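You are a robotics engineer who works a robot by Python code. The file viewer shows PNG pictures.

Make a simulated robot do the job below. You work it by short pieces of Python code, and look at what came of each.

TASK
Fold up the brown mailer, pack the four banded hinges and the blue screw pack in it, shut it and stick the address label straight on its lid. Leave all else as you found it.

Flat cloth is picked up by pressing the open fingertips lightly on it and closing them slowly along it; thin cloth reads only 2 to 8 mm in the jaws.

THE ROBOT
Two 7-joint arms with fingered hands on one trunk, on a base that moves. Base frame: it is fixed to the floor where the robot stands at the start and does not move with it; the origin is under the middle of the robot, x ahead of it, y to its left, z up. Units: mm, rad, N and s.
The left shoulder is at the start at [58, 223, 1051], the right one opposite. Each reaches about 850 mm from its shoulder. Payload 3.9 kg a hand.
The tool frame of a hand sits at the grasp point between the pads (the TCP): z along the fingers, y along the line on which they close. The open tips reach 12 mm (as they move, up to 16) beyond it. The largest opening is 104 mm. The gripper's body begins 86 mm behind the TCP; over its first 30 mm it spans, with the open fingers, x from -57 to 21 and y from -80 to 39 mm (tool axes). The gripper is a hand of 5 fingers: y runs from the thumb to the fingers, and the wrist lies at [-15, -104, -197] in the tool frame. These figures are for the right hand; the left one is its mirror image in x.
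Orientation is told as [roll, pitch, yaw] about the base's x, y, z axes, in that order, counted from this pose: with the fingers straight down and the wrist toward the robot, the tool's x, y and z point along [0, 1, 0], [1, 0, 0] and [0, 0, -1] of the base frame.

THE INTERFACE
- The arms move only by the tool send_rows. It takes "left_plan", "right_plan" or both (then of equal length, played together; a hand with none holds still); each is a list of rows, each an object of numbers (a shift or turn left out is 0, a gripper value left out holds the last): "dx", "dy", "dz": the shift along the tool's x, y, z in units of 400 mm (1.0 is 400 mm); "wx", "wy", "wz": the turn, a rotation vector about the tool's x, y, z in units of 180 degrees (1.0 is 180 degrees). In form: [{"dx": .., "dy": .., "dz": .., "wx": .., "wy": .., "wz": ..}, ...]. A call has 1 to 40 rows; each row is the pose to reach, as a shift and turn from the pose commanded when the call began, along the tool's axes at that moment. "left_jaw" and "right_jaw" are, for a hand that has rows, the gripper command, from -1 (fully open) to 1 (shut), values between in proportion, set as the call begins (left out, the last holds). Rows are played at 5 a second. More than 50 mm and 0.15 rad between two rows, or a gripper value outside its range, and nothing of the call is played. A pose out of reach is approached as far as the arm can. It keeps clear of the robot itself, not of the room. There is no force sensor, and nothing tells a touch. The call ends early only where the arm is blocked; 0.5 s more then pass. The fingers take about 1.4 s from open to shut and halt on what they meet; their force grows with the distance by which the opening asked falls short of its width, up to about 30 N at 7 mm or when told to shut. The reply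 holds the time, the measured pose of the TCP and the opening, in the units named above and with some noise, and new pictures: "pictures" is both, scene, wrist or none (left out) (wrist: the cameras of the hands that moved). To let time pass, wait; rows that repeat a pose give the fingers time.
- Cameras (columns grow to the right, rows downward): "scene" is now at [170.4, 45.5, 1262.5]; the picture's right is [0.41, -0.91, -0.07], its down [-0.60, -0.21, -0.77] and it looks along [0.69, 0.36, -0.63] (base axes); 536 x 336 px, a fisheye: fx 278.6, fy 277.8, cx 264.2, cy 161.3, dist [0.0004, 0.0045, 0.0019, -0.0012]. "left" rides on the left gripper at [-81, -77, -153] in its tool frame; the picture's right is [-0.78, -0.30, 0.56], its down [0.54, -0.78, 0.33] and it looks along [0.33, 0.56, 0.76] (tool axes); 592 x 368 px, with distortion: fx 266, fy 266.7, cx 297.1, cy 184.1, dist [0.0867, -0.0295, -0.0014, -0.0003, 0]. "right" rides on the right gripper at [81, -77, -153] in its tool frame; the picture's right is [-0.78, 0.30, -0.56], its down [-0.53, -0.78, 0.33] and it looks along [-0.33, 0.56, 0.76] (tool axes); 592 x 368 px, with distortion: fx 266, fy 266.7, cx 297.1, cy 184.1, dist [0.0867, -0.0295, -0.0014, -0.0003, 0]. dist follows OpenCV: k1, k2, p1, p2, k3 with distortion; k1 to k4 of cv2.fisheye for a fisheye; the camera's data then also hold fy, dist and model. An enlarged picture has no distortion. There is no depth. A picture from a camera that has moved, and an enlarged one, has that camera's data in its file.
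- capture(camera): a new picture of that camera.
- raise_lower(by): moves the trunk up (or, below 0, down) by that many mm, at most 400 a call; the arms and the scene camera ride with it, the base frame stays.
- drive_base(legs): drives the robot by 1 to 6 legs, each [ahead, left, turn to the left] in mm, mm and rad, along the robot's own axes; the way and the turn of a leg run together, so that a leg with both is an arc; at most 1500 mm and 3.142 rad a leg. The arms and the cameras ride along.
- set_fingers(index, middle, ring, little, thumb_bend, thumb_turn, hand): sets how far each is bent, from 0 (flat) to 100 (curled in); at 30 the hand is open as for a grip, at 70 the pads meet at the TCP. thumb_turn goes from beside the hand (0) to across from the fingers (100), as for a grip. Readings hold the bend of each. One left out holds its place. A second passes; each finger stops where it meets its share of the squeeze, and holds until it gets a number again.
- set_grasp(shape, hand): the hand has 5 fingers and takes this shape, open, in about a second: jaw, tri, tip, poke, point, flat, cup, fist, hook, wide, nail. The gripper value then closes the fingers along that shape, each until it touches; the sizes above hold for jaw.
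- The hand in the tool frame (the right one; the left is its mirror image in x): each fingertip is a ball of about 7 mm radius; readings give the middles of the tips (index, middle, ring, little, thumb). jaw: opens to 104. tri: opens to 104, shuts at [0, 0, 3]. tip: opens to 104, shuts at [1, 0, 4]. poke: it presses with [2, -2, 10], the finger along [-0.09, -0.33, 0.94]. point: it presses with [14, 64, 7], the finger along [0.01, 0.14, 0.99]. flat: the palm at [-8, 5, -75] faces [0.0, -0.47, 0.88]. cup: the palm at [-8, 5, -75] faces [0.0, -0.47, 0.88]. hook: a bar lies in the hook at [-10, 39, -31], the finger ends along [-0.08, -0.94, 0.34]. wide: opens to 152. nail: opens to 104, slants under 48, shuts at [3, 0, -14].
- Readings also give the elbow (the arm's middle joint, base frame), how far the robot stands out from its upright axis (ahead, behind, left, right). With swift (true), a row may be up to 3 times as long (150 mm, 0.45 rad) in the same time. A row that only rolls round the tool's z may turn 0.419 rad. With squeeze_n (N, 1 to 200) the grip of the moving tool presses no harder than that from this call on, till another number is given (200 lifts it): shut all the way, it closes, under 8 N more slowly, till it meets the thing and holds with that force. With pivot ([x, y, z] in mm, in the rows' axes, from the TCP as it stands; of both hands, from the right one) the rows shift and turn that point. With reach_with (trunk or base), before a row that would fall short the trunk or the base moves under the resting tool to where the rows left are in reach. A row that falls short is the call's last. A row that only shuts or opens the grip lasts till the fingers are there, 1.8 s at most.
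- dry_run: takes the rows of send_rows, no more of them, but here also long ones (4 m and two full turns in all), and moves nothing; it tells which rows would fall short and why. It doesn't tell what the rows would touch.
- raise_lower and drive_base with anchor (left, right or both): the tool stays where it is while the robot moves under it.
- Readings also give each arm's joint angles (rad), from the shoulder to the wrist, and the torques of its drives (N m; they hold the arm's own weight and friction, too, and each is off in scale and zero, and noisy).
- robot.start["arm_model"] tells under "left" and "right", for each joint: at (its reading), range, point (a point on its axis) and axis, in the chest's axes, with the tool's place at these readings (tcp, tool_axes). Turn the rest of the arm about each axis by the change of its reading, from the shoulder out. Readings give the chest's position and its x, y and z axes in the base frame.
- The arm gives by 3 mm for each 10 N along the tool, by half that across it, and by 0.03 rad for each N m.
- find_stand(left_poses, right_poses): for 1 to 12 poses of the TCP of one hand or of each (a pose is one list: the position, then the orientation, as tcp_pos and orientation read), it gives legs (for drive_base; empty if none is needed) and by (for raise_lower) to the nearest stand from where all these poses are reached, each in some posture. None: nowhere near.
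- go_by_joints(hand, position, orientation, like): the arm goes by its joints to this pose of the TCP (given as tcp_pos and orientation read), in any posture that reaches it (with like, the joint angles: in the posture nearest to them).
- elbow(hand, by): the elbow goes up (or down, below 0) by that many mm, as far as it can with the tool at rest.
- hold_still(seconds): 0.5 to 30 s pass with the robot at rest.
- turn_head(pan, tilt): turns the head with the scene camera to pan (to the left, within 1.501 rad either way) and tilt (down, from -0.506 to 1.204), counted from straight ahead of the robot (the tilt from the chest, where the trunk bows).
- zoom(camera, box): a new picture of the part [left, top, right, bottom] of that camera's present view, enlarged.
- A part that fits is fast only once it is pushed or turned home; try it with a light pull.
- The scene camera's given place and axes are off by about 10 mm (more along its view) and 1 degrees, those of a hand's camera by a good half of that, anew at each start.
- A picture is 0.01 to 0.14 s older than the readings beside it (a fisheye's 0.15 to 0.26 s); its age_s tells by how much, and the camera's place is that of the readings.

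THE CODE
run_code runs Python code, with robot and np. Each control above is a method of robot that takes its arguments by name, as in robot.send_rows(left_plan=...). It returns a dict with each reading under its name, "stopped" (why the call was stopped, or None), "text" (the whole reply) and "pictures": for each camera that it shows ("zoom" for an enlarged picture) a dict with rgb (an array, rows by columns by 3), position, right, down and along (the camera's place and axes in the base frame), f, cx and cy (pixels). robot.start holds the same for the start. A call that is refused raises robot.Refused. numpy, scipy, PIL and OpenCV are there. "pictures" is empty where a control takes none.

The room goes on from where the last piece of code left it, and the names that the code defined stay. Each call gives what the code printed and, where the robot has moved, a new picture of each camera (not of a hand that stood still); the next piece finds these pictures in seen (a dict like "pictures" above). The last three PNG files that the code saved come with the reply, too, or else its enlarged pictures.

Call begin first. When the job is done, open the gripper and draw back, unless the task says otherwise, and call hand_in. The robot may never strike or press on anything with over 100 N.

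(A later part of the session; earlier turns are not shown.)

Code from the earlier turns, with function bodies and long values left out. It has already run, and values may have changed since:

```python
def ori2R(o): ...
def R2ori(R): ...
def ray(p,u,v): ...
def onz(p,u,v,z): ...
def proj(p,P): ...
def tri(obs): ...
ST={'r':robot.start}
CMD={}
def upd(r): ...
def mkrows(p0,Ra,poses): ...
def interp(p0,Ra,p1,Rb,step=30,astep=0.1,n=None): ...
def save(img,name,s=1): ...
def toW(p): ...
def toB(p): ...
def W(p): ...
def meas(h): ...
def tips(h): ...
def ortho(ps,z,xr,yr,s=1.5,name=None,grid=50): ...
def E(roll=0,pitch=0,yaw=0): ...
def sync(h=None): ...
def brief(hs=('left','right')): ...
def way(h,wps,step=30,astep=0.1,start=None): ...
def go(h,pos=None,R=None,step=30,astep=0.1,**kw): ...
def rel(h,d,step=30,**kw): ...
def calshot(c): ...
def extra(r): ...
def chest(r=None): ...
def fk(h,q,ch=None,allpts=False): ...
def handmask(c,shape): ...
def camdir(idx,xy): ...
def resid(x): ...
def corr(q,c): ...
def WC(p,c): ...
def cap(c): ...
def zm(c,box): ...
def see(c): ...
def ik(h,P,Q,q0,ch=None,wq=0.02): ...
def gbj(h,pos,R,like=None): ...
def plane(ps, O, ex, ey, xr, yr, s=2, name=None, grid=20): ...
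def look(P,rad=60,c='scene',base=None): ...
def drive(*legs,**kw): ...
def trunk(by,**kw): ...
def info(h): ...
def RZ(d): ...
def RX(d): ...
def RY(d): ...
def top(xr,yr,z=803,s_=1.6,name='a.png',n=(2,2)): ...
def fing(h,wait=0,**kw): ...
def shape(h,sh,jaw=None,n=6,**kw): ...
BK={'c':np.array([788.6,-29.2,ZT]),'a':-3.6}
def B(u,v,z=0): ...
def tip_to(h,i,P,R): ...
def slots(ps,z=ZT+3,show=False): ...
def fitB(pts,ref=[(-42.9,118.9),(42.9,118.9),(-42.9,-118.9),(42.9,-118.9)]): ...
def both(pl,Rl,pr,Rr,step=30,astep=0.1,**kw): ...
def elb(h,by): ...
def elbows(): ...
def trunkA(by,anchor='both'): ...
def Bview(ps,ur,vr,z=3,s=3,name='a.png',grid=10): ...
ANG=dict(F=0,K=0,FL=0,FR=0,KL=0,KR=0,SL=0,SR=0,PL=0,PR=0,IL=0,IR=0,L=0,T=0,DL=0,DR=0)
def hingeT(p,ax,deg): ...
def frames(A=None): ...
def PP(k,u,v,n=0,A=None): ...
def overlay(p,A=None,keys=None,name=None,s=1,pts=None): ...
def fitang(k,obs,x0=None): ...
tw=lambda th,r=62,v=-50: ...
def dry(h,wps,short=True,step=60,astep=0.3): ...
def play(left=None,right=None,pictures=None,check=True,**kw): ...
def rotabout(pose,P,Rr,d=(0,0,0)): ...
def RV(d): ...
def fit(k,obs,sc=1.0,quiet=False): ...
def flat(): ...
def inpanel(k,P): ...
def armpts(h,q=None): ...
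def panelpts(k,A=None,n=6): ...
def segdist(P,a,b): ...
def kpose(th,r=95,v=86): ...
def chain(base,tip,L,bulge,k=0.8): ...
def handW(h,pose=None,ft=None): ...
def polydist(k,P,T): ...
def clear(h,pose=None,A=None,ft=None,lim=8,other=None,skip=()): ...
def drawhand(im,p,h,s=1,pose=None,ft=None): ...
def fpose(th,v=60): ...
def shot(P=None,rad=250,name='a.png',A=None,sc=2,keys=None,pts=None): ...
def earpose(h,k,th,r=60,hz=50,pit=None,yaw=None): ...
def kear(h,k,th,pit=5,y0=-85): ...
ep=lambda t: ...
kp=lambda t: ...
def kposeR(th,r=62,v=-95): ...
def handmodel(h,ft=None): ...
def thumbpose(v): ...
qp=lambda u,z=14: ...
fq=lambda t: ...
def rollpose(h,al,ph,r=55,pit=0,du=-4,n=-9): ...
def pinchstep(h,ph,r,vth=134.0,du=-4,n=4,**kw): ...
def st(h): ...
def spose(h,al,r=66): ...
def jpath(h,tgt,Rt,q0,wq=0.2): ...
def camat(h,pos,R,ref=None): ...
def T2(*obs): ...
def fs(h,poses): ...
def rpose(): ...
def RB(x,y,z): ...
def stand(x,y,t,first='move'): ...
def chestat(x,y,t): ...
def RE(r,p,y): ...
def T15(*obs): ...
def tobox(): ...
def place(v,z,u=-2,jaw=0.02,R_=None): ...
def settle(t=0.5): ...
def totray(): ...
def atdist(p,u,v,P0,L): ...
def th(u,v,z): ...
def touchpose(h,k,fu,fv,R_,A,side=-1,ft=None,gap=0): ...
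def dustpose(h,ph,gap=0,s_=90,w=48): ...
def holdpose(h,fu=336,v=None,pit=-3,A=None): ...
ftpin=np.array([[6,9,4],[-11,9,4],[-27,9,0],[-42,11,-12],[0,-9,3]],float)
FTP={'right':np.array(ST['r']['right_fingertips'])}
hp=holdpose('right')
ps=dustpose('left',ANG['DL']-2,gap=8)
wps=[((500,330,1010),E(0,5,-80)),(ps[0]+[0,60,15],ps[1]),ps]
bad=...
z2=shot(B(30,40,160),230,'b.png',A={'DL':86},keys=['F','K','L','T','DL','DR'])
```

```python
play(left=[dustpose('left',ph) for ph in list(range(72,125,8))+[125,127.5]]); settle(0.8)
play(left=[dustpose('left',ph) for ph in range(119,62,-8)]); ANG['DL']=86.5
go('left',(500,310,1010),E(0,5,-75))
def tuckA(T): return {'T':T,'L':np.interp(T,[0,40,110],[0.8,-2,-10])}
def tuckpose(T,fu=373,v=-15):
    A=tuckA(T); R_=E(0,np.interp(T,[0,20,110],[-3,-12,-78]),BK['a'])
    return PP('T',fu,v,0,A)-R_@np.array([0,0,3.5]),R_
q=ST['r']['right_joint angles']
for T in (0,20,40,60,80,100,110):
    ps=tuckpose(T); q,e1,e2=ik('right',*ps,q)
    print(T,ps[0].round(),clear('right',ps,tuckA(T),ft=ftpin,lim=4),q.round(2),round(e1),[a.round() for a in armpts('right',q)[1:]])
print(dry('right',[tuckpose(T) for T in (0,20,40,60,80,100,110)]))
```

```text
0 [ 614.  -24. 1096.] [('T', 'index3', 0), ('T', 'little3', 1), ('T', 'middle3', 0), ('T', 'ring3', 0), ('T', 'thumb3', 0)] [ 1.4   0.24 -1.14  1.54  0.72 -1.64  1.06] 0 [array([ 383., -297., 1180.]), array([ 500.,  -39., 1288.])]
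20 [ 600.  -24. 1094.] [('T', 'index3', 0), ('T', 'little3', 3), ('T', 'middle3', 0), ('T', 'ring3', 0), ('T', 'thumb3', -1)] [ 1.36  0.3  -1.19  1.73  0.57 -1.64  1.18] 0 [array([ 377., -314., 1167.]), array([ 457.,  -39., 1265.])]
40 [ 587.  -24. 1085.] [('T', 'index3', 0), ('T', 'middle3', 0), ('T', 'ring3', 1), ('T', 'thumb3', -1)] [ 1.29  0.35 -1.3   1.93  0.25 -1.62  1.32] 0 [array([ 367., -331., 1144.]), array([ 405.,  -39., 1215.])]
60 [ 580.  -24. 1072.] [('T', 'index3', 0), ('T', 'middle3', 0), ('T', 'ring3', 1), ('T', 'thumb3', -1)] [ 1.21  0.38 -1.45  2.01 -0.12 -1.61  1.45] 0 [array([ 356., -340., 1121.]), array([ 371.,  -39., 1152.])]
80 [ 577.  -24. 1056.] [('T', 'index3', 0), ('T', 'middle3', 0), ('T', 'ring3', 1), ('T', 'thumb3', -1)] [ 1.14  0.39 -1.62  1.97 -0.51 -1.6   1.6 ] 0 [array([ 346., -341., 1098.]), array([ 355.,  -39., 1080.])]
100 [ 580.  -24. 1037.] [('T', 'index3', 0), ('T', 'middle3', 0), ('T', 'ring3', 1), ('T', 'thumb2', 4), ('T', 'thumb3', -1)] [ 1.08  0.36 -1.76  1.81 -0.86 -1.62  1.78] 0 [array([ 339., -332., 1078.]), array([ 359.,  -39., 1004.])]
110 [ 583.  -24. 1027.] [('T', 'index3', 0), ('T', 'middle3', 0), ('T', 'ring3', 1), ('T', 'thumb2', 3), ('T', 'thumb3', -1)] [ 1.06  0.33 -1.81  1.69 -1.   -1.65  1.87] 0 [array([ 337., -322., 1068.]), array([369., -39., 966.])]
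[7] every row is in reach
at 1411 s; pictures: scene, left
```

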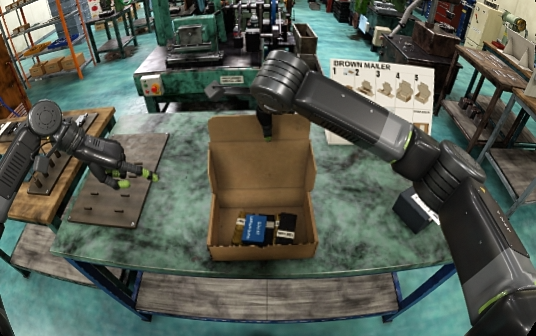

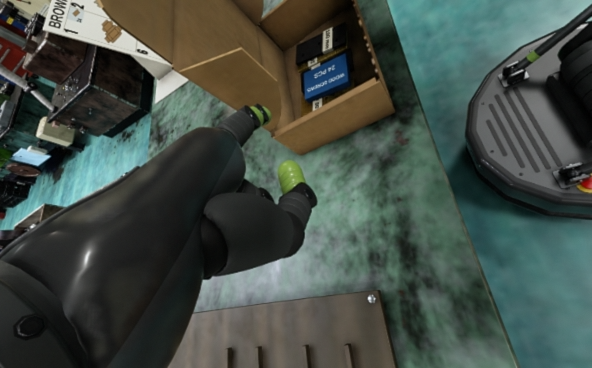

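```python
go('right',None,None,right_jaw=0.6); settle(0.8)
go('right',*tuckpose(0,fu=371),step=12); settle(0.5)
go('right',None,None,right_jaw=1,squeeze_n=30); settle(1.0); brief(['right'])
play(right=[tuckpose(T,fu=371) for T in range(5,61,5)]); settle(0.6); brief(['right'])
lc=cap('left'); zl_=look(B(70,0,220),160,'left',lc); zl_['sc']=2
overlay(zl_,tuckA(60),keys=['K','L','T','DL','DR'],name='b.png',s=2)
z1=shot(B(30,0,160),230,'a.png',A=tuckA(60),keys=['F','K','L','T','DL','DR'])
```

```text
right: p=[ 615.5  -22.4 1091.8] ori=[-0.5 -2.8  0.5] err=[ 1.3  1.4 -2.4] aerr=[-0.5  0.2  0.5] w=0.0 bend=[71.0, 71.0, 71.0, 71.0, 68.0, 100.0]
right: p=[ 580.7  -23.2 1076. ] ori=[ -0.3 -41.9   0.6] err=[-0.6  0.7  4.8] aerr=[-0.2 -0.6  0.4] w=0.0 bend=[70.0, 71.0, 71.0, 72.0, 68.0, 100.0]
at 1421 s; pictures: scene, right, b.png, a.png
```

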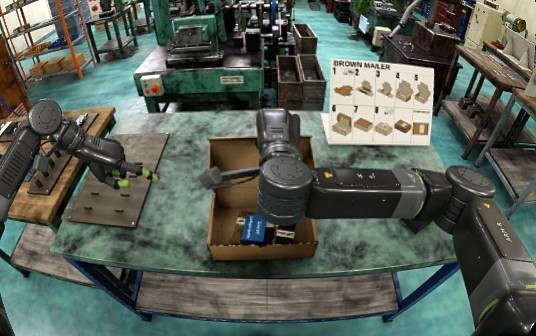

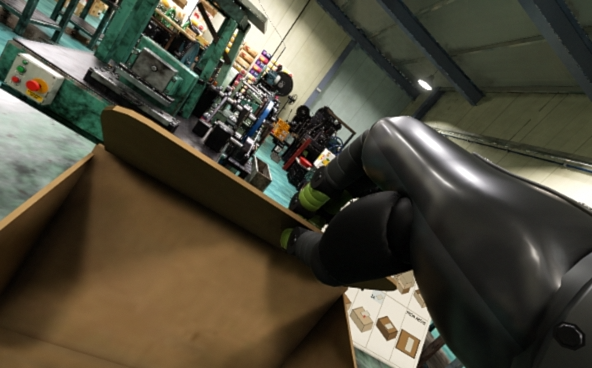

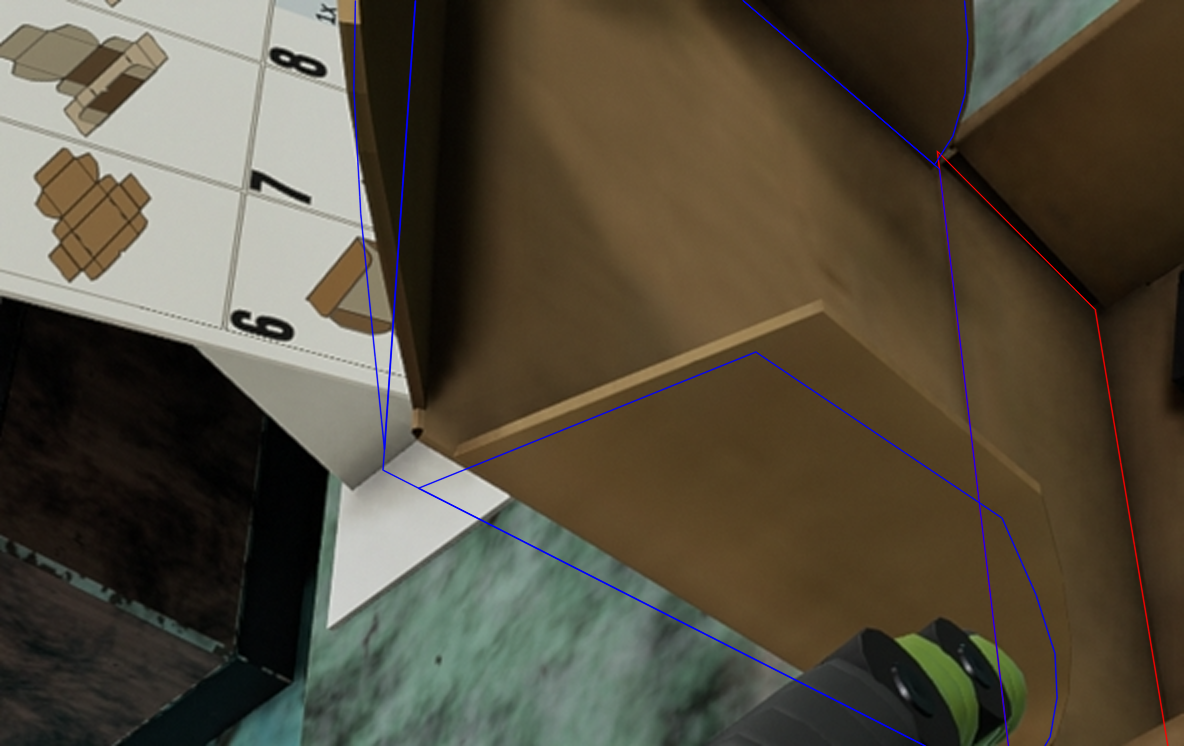

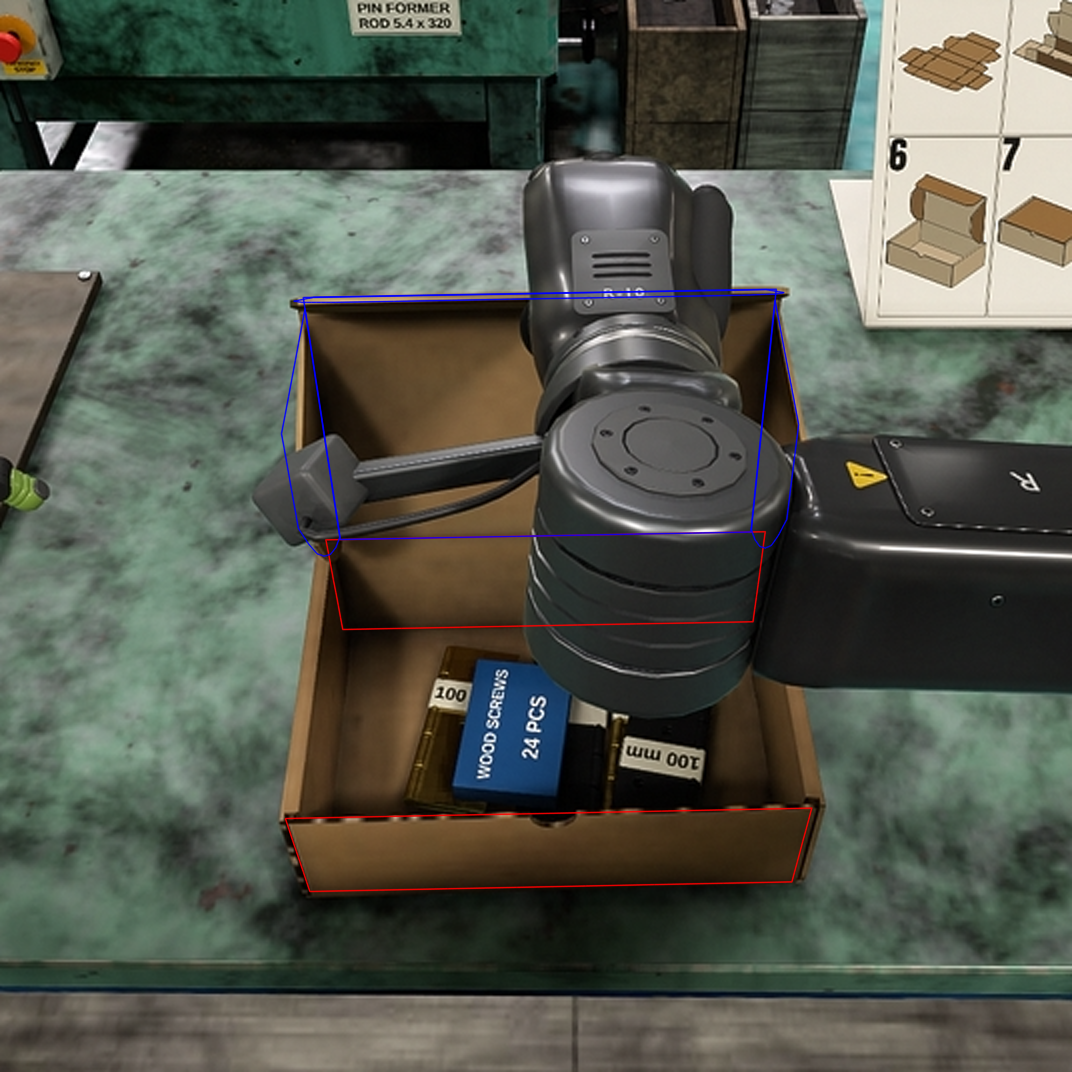

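```python
play(right=[tuckpose(T,fu=371) for T in range(65,111,5)]); settle(0.8); brief(['right'])
lc=cap('left'); zl_=look(B(70,0,220),160,'left',lc); zl_['sc']=2
overlay(zl_,tuckA(110),keys=['K','L','T','DL','DR'],name='b.png',s=2)
z1=shot(B(30,0,160),230,'a.png',A=tuckA(110),keys=['F','K','L','T','DL','DR'])
```

```text
right: p=[ 583.2  -23.  1032.2] ori=[ -0.6 -78.9   0.6] err=[-1.9  0.9  4.6] aerr=[-0.1 -0.9  0. ] w=0.0 bend=[70.0, 70.0, 71.0, 72.0, 68.0, 100.0]
at 1424 s; pictures: scene, right, b.png, a.png
```

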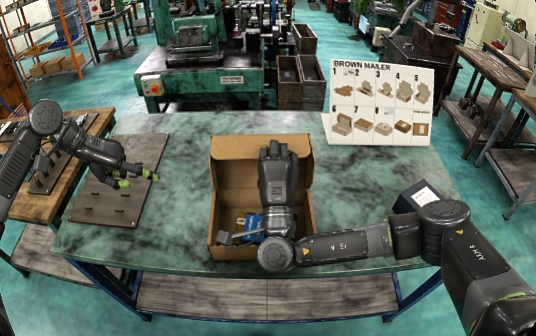

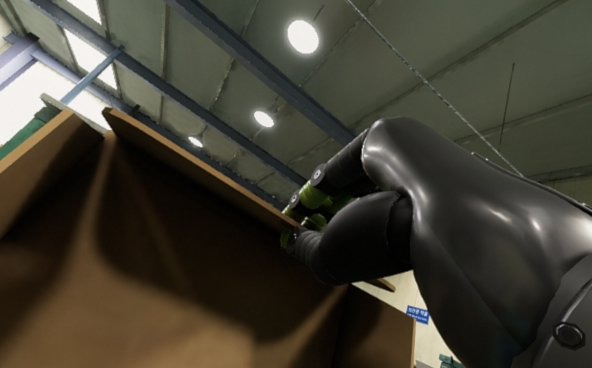

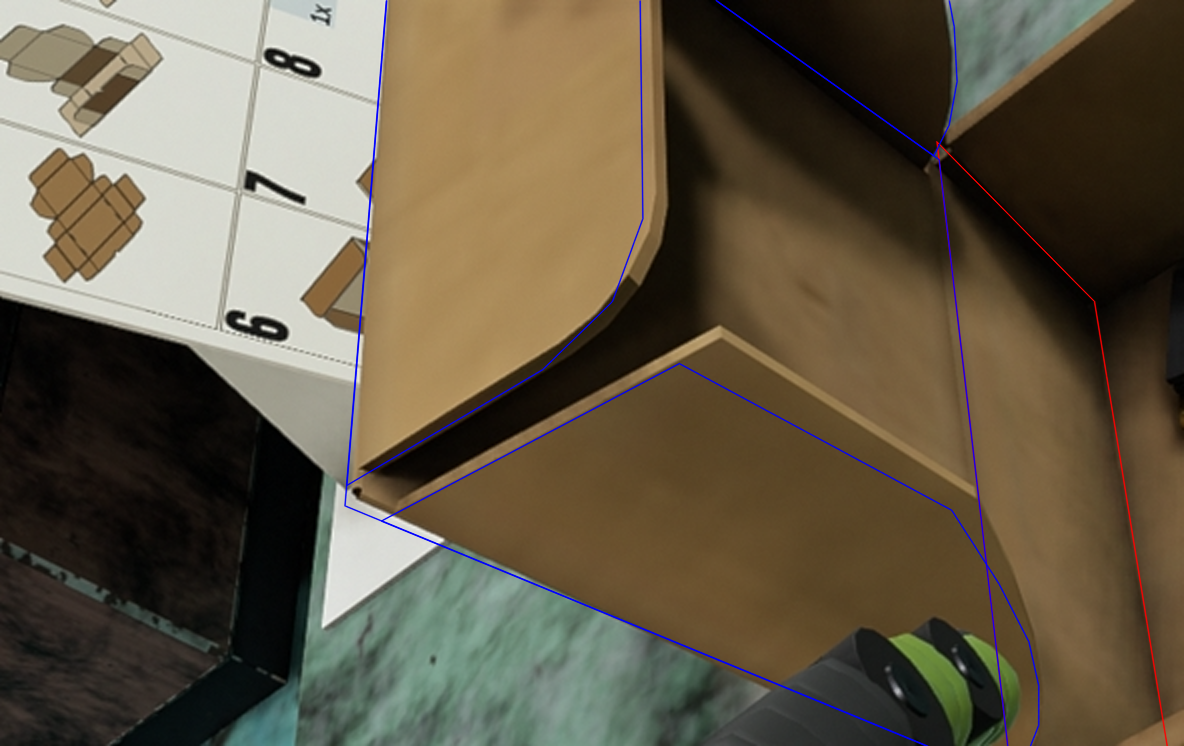

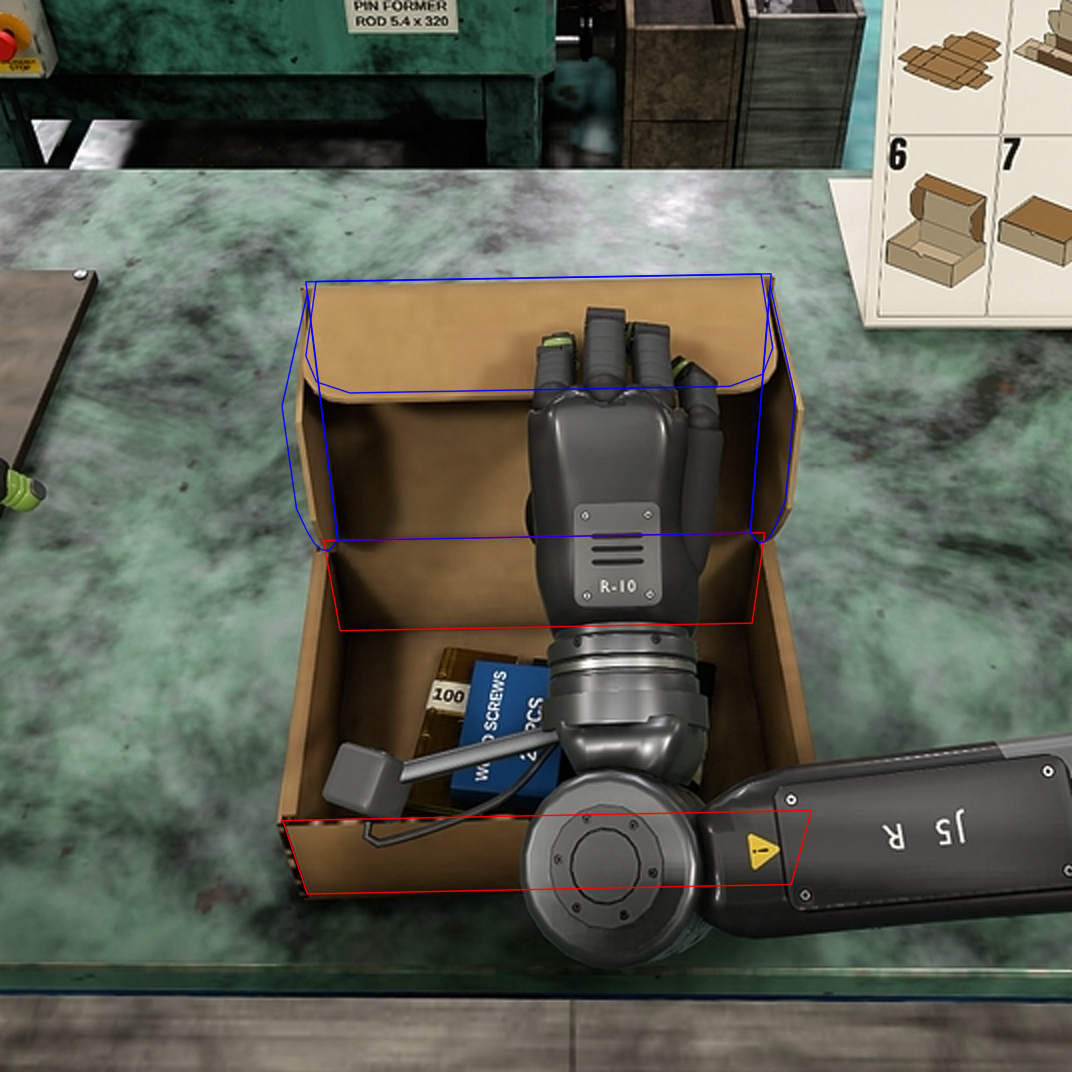

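```python
def tp2(T,L,pit,fu=371,v=-15):
    R_=E(0,pit,BK['a']); return PP('T',fu,v,0,{'T':T,'L':L})-R_@np.array([0,0,3.5]),R_
play(right=[tp2(T,np.interp(T,[74,110],[0,-9]),np.interp(T,[74,110],[-66,-78])) for T in (104,98,92,86,80,74)]); settle(0.5); brief(['right'])
go('right',None,None,right_jaw=0.3); settle(1.0)
go('right',CMD['right'][0]+CMD['right'][1]@np.array([0,0,-55]),None,step=15)
print(dry('right',[((400,-170,1060),E(0,-30,45))]))
go('right',(400,-170,1060),E(0,-30,45)); settle(0.6); brief(); print(ST['r']['right_joint angles'])
ANG.update(T=74,L=0,DL=90)
lc=cap('left'); zl_=look(B(70,0,220),170,'left',lc); zl_['sc']=2
overlay(zl_,keys=['K','L','T','DL','DR'],name='b.png',s=2)
z1=shot(B(30,0,160),230,'a.png',keys=['F','K','L','T','DL','DR'])
```

```text
right: p=[ 558.9  -23.  1054.4] ori=[ -1.  -65.9   1.2] err=[-1.7  0.9 -1.8] aerr=[-0.4  0.   0.3] w=0.0 bend=[71.0, 71.0, 71.0, 72.0, 68.0, 100.0]
[4] right hand would fall short: row 2, 3, 4 (row 2: joint 4 at its end (1 is at the shoulder); short by 12.0 mm and 0.07 rad; the last pose is in reach with the trunk moved by -200.0 mm; with reach_with the robot looks for a place from which the rows are in reach)
Traceback (most recent call last):
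  File "code190", line 7, in <module>
    go('right',(400,-170,1060),E(0,-30,45)); settle(0.6); brief(); print(ST['r']['right_joint angles'])
    ~~^^^^^^^^^^^^^^^^^^^^^^^^^^^^^^^^^^^^^
  File "code11", line 38, in go
    return play(**{h:way(h,[(pos,R)],step,astep)},**kw)
  File "code53", line 9, in play
    if 'fall short' in t: raise RuntimeError('DRY: '+' | '.join(l[:400] for l in t.split('\n') if 'short' in l))
                          ^^^^^^^^^^^^^^^^^^^^^^^^^^^^^^^^^^^^^^^^^^^^^^^^^^^^^^^^^^^^^^^^^^^^^^^^^^^^^^^^^^^^^^
RuntimeError: DRY: right hand would fall short: row 5, 6, 7, 8, 9, 10 (row 5: joint 4 at its end (1 is at the shoulder); short by 12.0 mm and 0.07 rad; the last pose is in reach with the trunk moved by -200.0 mm; with reach_with the robot looks for a place from which the rows are in reach)
at 1430 s; pictures: scene, right
```

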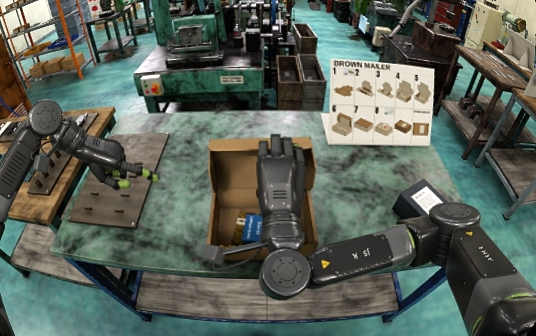

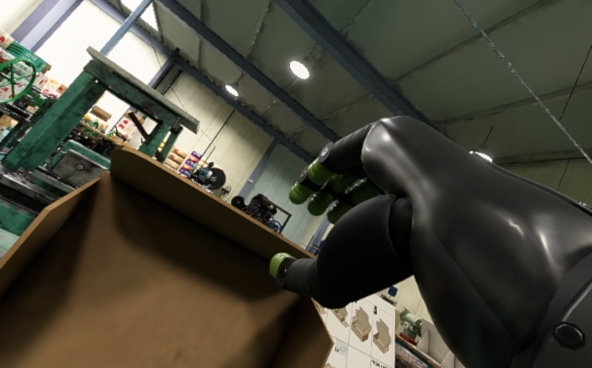

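```python
ANG.update(T=74,L=0,DL=90)
wps=[((490,-60,1075),E(0,-35,10)),((470,-170,1050),E(0,-10,35)),((430,-260,990),E(0,0,50))]
print(dry('right',wps))
for w in way('right',wps,step=40): 
    c=clear('right',w,lim=10)
    if c: print(w[0].round(),c)
play(right=way('right',wps)); settle(0.6); print(ST['r']['right_joint angles']); elbows()
shape('right','point'); fing('right',1.5,index=0); FTP['right']=np.array(ST['r']['right_fingertips'])
lc=cap('left'); zl_=look(B(70,0,220),170,'left',lc); zl_['sc']=2
overlay(zl_,keys=['K','L','T','DL','DR'],name='b.png',s=2)
z1=shot(B(30,0,160),230,'a.png',keys=['F','K','L','T','DL','DR'])
```

```text
[7] every row is in reach
[1.189, 1.354, -1.285, 2.157, 1.515, -0.892, -0.108]
elbows [ 214.  490. 1132.] [ 148. -551. 1201.]
right point [29.0, 100.0, 100.0, 100.0, 97.0, 87.0] [[14.8, 62.9, 0.0], [-8.7, -6.8, -56.8], [-25.9, -9.9, -62.8], [-37.3, -11.2, -67.6], [18.5, 30.3, -27.0]] 96.1
right [0.0, 100.0, 100.0, 100.0, 97.0, 87.0] [[10.7, 96.0, -24.6], [-8.7, -6.8, -56.8], [-25.9, -9.9, -62.8], [-37.3, -11.2, -67.6], [18.5, 30.3, -27.0]]
at 1442 s; pictures: scene, right, b.png, a.png
```

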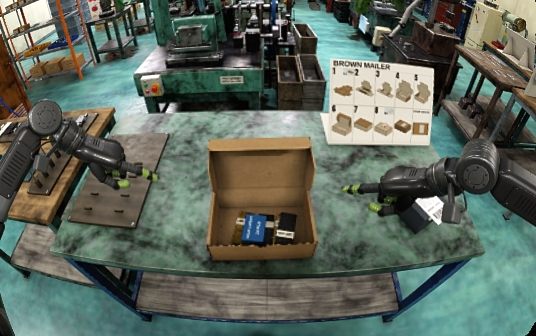

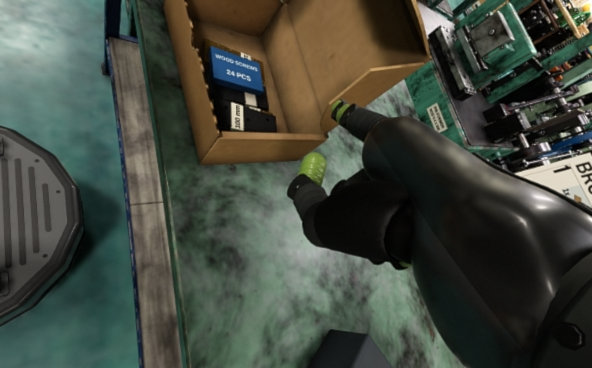

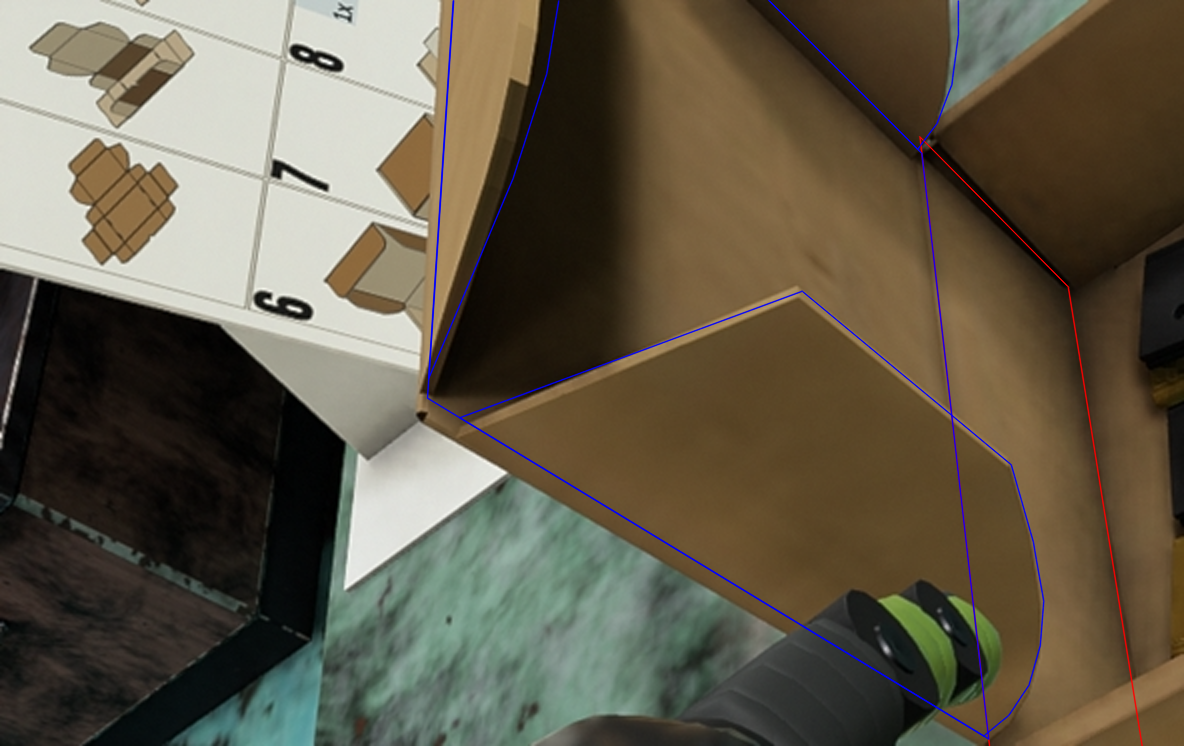

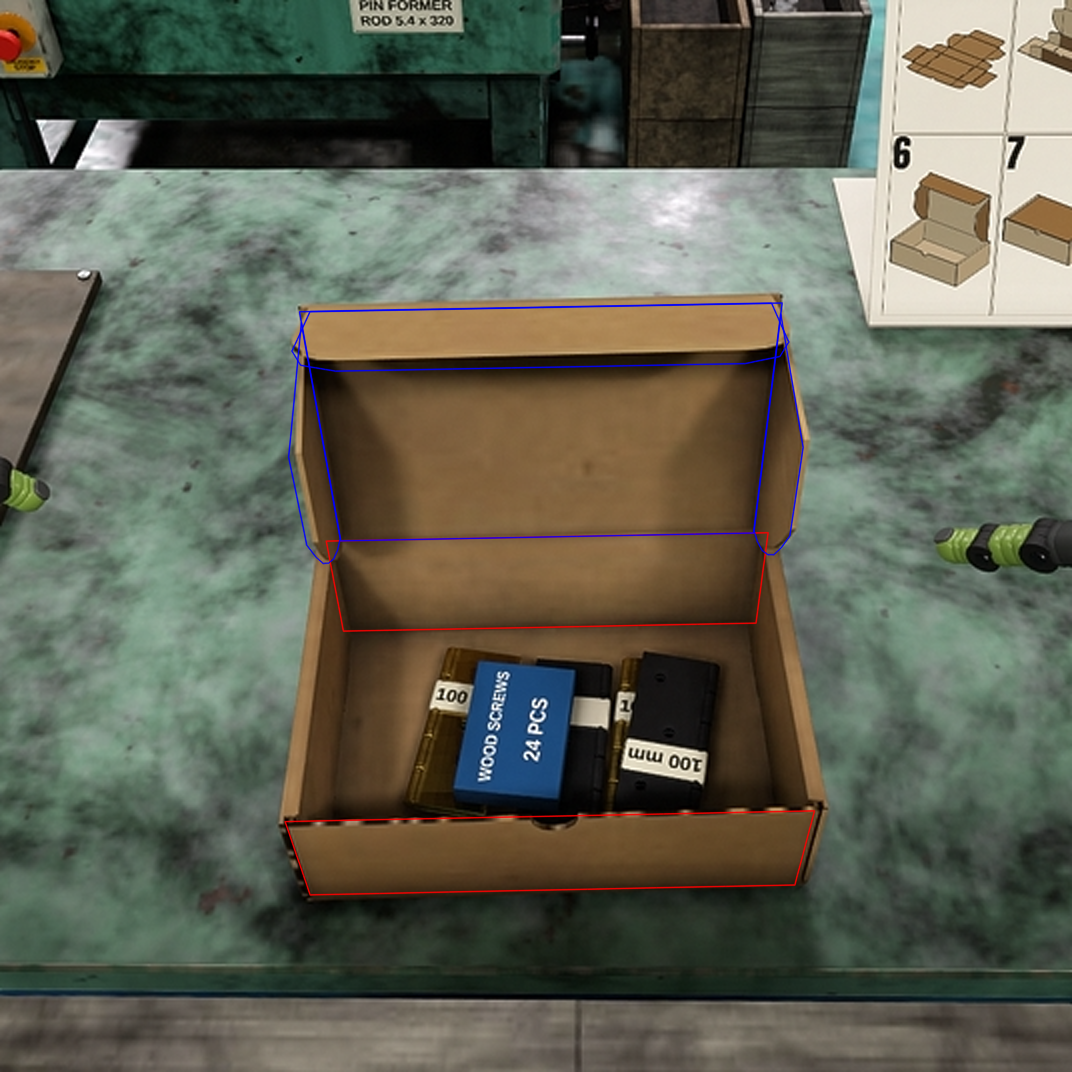

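```python
fit(['x','y','a','L','T','DL','DR'],[(z1,301,309,'L',317.5,114.5),(z1,779,296,'L',317.5,-114.5),(z1,545,356,'T',389,0),(z1,299,452,'DL',287,182.5),(z1,806,441,'DR',287,-182.5),(zl_,421,415,'L',317.5,114.5),(zl_,799,291,'DL',287,182.5),(z1,288,823,'F',-159,122.5),(z1,817,809,'F',-159,-122.5),(z1,554,817,'F',-159,0)])
elb('right',-110)
def lidpose(L,gap=0,s_=125,v=50):
    R_=E(0,np.interp(L,[0,93],[8,22]),-np.interp(L,[0,30,93],[95,88,70])+BK['a'])
    return touchpose('left','L',159+s_,v,R_,{'L':L},ft=FTP['left'],gap=gap)
def guide(u,z,v=-25,pit=0,yaw=40):
    R_=E(0,pit,yaw+BK['a']); return B(u,v,z)-R_@FTP['right'][0],R_
q=ST['r']['left_joint angles']; gp=guide(-80,96)
for L in (-2,15,30,45,60,75,93):
    ps=lidpose(L); q,e1,e2=ik('left',*ps,q)
    print(L,ps[0].round(),clear('left',ps,{'L':L},lim=8,other=(gp,None)),q.round(2),round(e1),armpts('left',q)[1].round())
for u in (-130,-80):
    gp=guide(u,96); q,e1,e2=ik('right',*gp,ST['r']['right_joint angles']); print(clear('right',gp,{'L':62,'T':107},lim=8),q.round(2),round(e1),[a.round() for a in armpts('right',q)])
for L,T in ((55,72),(60,72),(60,107),(62,107),(65,107),(68,107),(72,105)): print(L,T,inpanel('B',PP('T',389,0,-1.5,{'L':L,'T':T})).round(1)+[0,0,1.5])
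```

```text
{'x': 520.8, 'y': -9.0, 'a': 0.7, 'L': -0.8, 'T': 72.6, 'DL': 91.2, 'DR': 85.7} res [-1.8  0.1 -0.4  0.5 -2.9  0.1 -4.   0.5 -0.1 -1.   0.3 -4.2 -3.3 -2.  -0.6 -0.3 -0.7 -1.5 -1.1 -1.4]
right elbow [ 143.183 -529.589 1104.3  ] [0.445, 1.121, -0.368, 2.159, 1.381, -1.237, -0.157] [] None
-2 [647. 140. 993.] [('L', 'index1', 1), ('L', 'index2', 1), ('L', 'index3', 1), ('L', 'thumb3', 0), ('T', 'index1', 1), ('T', 'index2', 1), ('DL', 'thumb3', 0)] [ 1.33  0.3  -0.93  0.73  1.48 -1.61 -1.29] 0 [ 377.  289. 1163.]
15 [603. 141. 997.] [('L', 'index2', 4), ('L', 'index3', 1), ('L', 'thumb3', -1), ('DL', 'thumb3', -1)] [ 1.23  0.45 -0.92  1.13  1.46 -1.61 -1.01] 0 [ 354.  336. 1137.]
30 [565. 141. 992.] [('L', 'index2', 8), ('L', 'index3', 1), ('L', 'thumb3', 1), ('DL', 'thumb3', 1)] [ 1.16  0.54 -0.92  1.37  1.44 -1.6  -0.82] 0 [ 335.  362. 1123.]
45 [530. 141. 980.] [('L', 'index3', 1), ('L', 'thumb3', 4), ('DL', 'thumb3', 4)] [ 1.09  0.6  -0.93  1.57  1.39 -1.58 -0.64] 0 [ 318.  382. 1111.]
60 [499. 140. 961.] [('L', 'index3', 1)] [ 1.03  0.65 -0.95  1.71  1.33 -1.56 -0.49] 0 [ 302.  395. 1099.]
75 [475. 139. 936.] [('L', 'index3', 0)] [ 0.97  0.67 -0.98  1.8   1.26 -1.54 -0.36] 0 [ 291.  401. 1088.]
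93 [458. 137. 903.] [('L', 'index3', 0)] [ 0.91  0.67 -1.02  1.84  1.16 -1.52 -0.23] 0 [ 281.  400. 1073.]
[] [ 0.13  0.68 -0.74  2.44  0.4  -1.35  0.35] 0 [array([  64., -237., 1230.]), array([ 110., -432.,  970.]), array([ 256., -185., 1068.])]
[('F', 'index3', 8), ('T', 'index3', 5)] [ 0.25  0.64 -0.71  2.3   0.51 -1.33  0.29] 0 [array([  64., -237., 1230.]), array([ 143., -420.,  969.]), array([ 306., -185., 1068.])]
55 72 [-99.4   0.  139. ]
60 72 [-103.9    0.   122.6]
60 107 [-68.6   0.   98. ]
62 107 [-69.2   0.   92.6]
65 107 [-69.6   0.   84.5]
68 107 [-69.7   0.   76.4]
72 105 [-71.6   0.   65.9]
at 1444 s; pictures: scene
```

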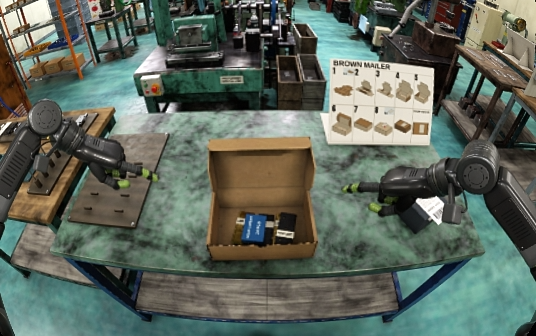

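```python
def lidpose(L,gap=0,s_=122,v=72):
    R_=E(0,np.interp(L,[0,93],[6,22]),-np.interp(L,[0,30,93],[97,90,72])+BK['a'])
    return touchpose('left','L',159+s_,v,R_,{'L':L},ft=FTP['left'],gap=gap)
for L in (-1,15,30,45,60,75,93): print(L,clear('left',lidpose(L),{'L':L},lim=5))
ps=lidpose(-1,gap=10)
wps=[((600,290,1000),E(0,5,-90)),(ps[0]+[0,75,5],ps[1]),ps]
bad=0
for w in way('left',wps,step=25): 
    c=clear('left',w,lim=5)
    if c: print(w[0].round(),c); bad=1
if not bad:
    play(left=way('left',wps)); settle(0.6)
    play(left=[lidpose(L) for L in range(0,37,4)]); settle(0.6); brief(['left'])
z1=shot(B(10,0,130),200,'a.png',A={'L':36},keys=['F','K','L','T','DL','DR'])
rc=cap('right'); zr=look(B(20,-60,110),140,'right',rc); zr['sc']=2; overlay(zr,{'L':36},keys=['F','K','L','T','DL','DR'],name='b.png',s=2);
```

```text
-1 [('L', 'index1', 1), ('L', 'index2', 0), ('L', 'index3', 0), ('T', 'index1', 1), ('T', 'index2', 1)]
15 [('L', 'index2', 4), ('L', 'index3', 1)]
30 [('L', 'index3', 1)]
45 [('L', 'index3', 1)]
60 [('L', 'index3', 1)]
75 [('L', 'index3', 0)]
93 [('L', 'index3', 0)]
left: p=[555.1 163.8 981.9] ori=[ -0.2  12.1 -87.4] err=[-0.1  0.9 -1.8] aerr=[-0.1  0.2  0.3] w=52.6 bend=[0.0, 100.0, 100.0, 100.0, 98.0, 88.0]
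at 1451 s; pictures: scene, left, a.png, b.png
```

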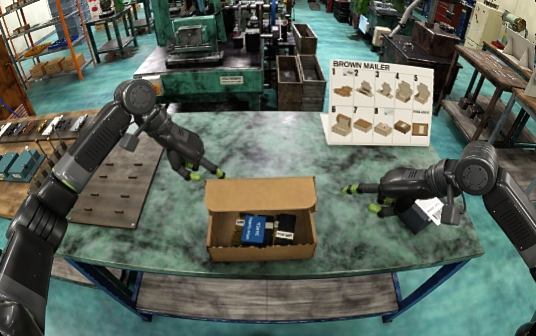

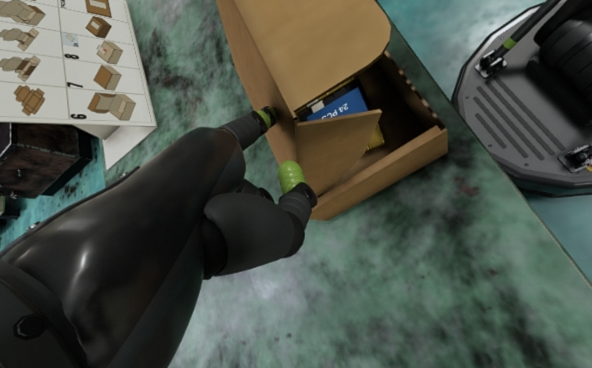

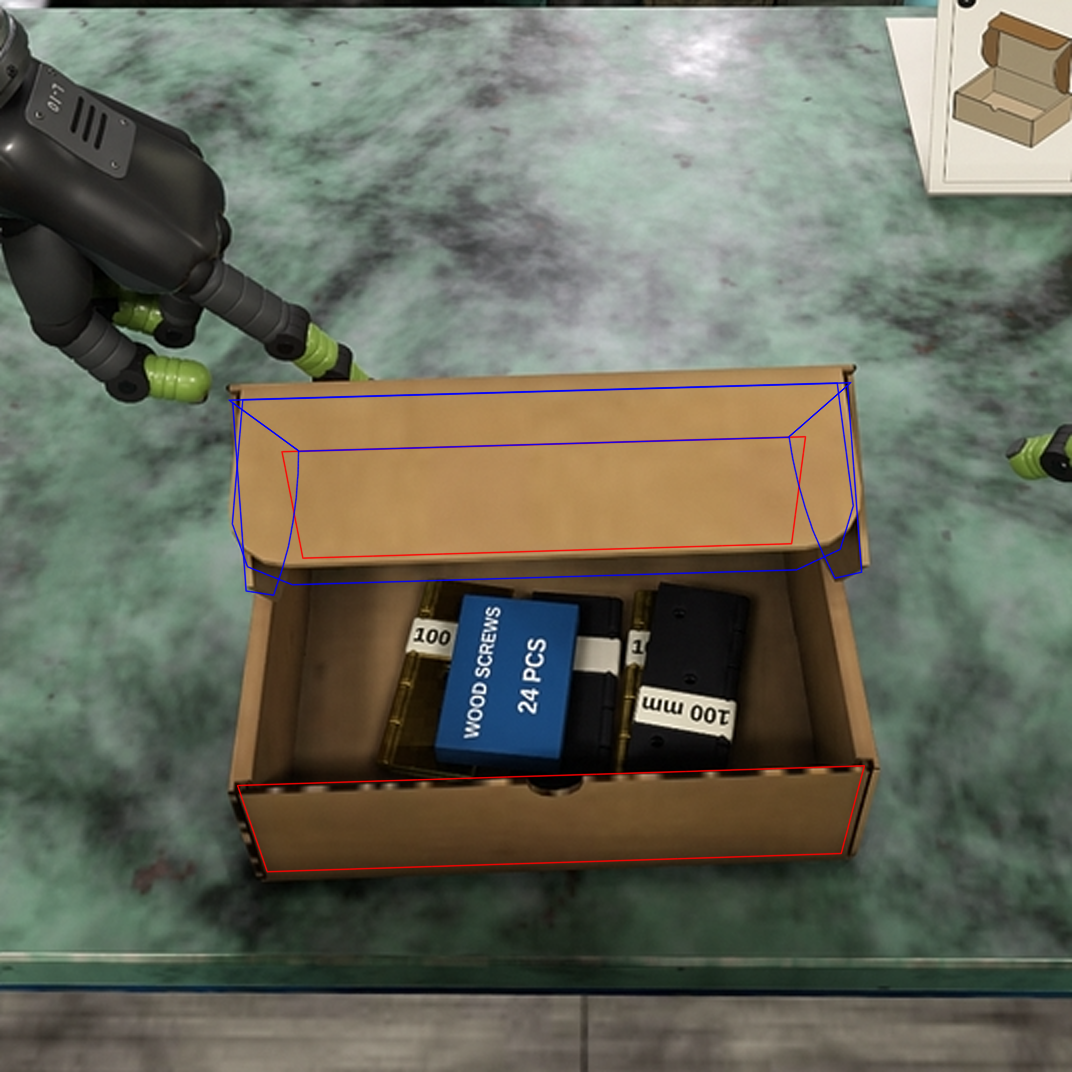

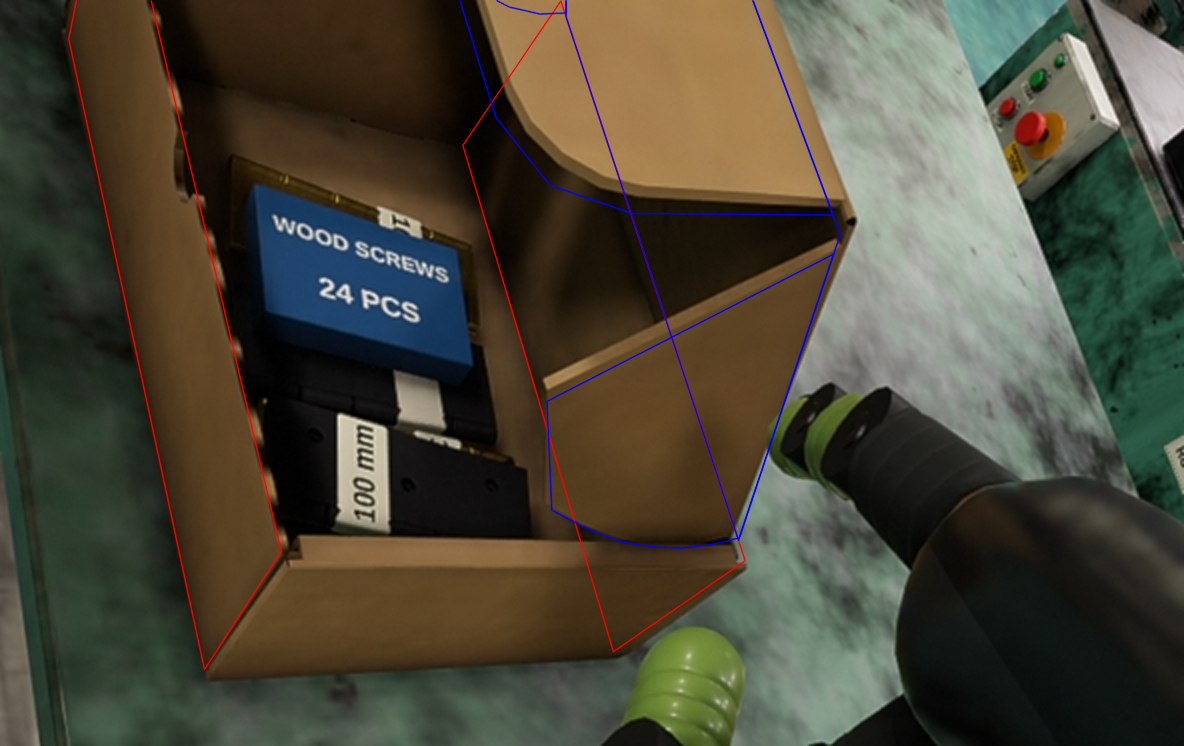

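```python
for L in (42,48,54):
    play(left=[lidpose(L-4),lidpose(L-2),lidpose(L)]); settle(0.5); brief(['left'])
z1=shot(B(-10,0,110),180,'a.png',A={'L':54},keys=['F','L','T'])
rc=cap('right'); zr=look(B(-10,-60,110),140,'right',rc); zr['sc']=2; overlay(zr,{'L':54},keys=['F','K','L','T','DR'],name='b.png',s=2);
```

```text
left: p=[541.3 164.1 978.3] ori=[ -0.3  12.9 -85.8] err=[-0.1  1.  -0.5] aerr=[-0.3  0.3  0.2] w=53.5 bend=[0.0, 100.0, 100.0, 100.0, 98.0, 88.0]
left: p=[528.7 163.4 972.2] ori=[ -0.2  14.  -83.9] err=[ 0.4  0.4 -0.6] aerr=[-0.2  0.2  0.4] w=54.5 bend=[0.0, 100.0, 100.0, 100.0, 98.0, 88.0]
left: p=[515.5 165.1 965. ] ori=[ -0.2  15.  -82.4] err=[-0.5  2.1 -0.7] aerr=[-0.4  0.1  0.1] w=49.4 bend=[3.0, 100.0, 100.0, 100.0, 98.0, 88.0]
at 1457 s; pictures: scene, left, a.png, b.png
```

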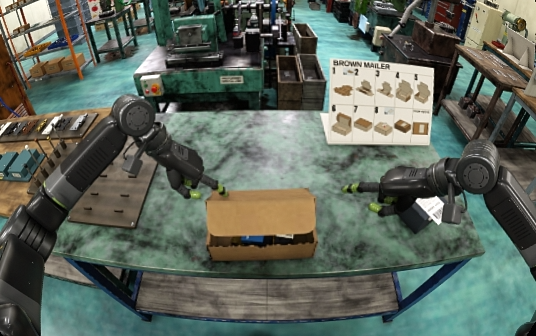

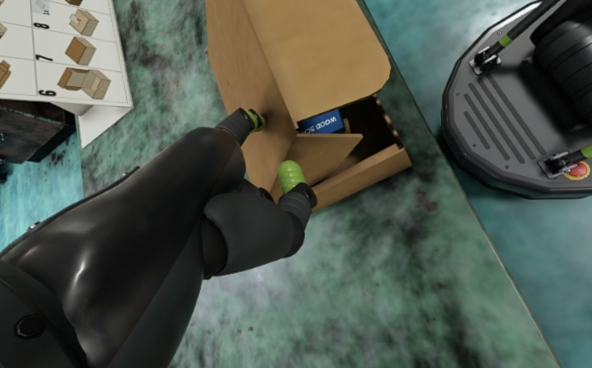

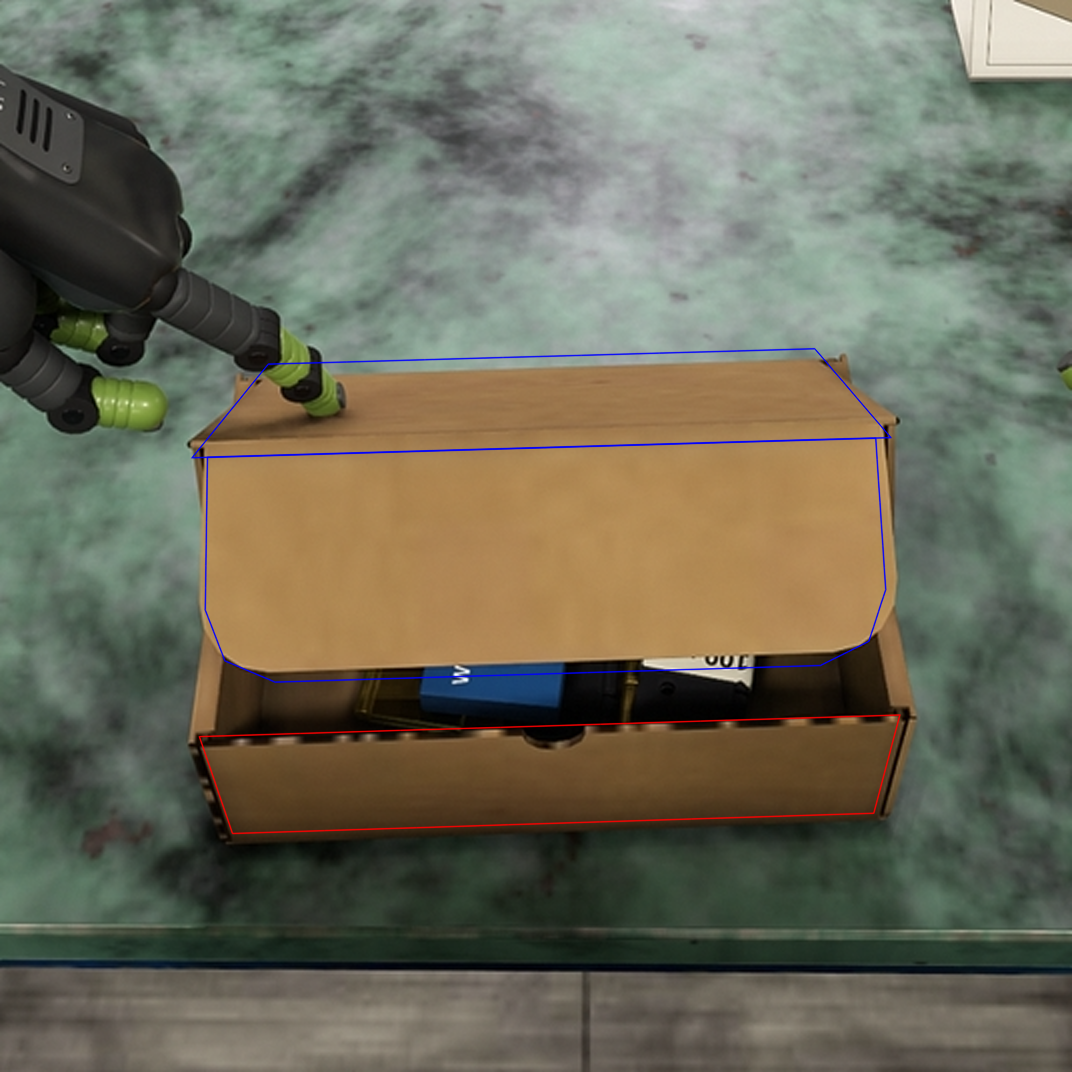

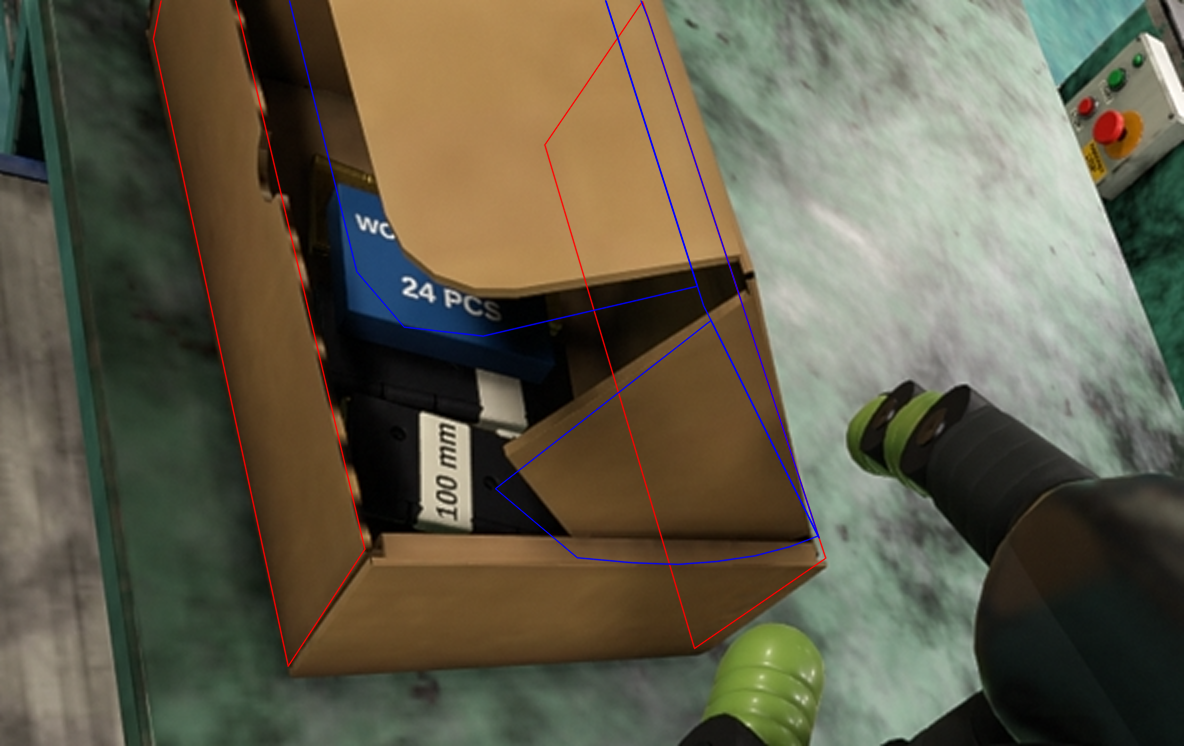

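```python
ANG['L']=50
fit(['x','y','a','K','L','T','DR'],[(z1,190,443,'L',317.5,114.5),(z1,898,421,'L',317.5,-114.5),(z1,545,662,'T',389,0,-1.5),(z1,266,377,'L',159,114.5,-1.5),(z1,821,361,'L',159,-114.5,-1.5),(z1,199,742,'F',-159,122.5),(z1,904,718,'F',-159,-122.5),(zr,751,275,'L',317.5,-114.5),(zr,506,450,'DR',287,-182.5),(zr,368,552,'F',-159,-122.5),(zr,812,538,'L',159,-114.5)])
print(tips('left')[0],inpanel('L',tips('left')[0]),ST['r']['left_fingertips'][0])
```

```text
{'x': 519.4, 'y': -9.4, 'a': 1.3, 'K': 91.5, 'L': 44.3, 'T': 75.9, 'DR': 89.1} res [-0.4 -2.6 -1.2 -4.9  3.5 -4.6 -0.8 -0.1 -2.9 -2.2  1.5  0.6 -0.4 -1.9 -5.3  2.4 -3.3  1.  -1.1  0.7 -3.5 -1.2]
[524.512  68.493 961.687] [268.351  77.806  -9.083] [-3.8, 94.5, -21.8]
at 1457 s; pictures: none, as the robot has not moved
```

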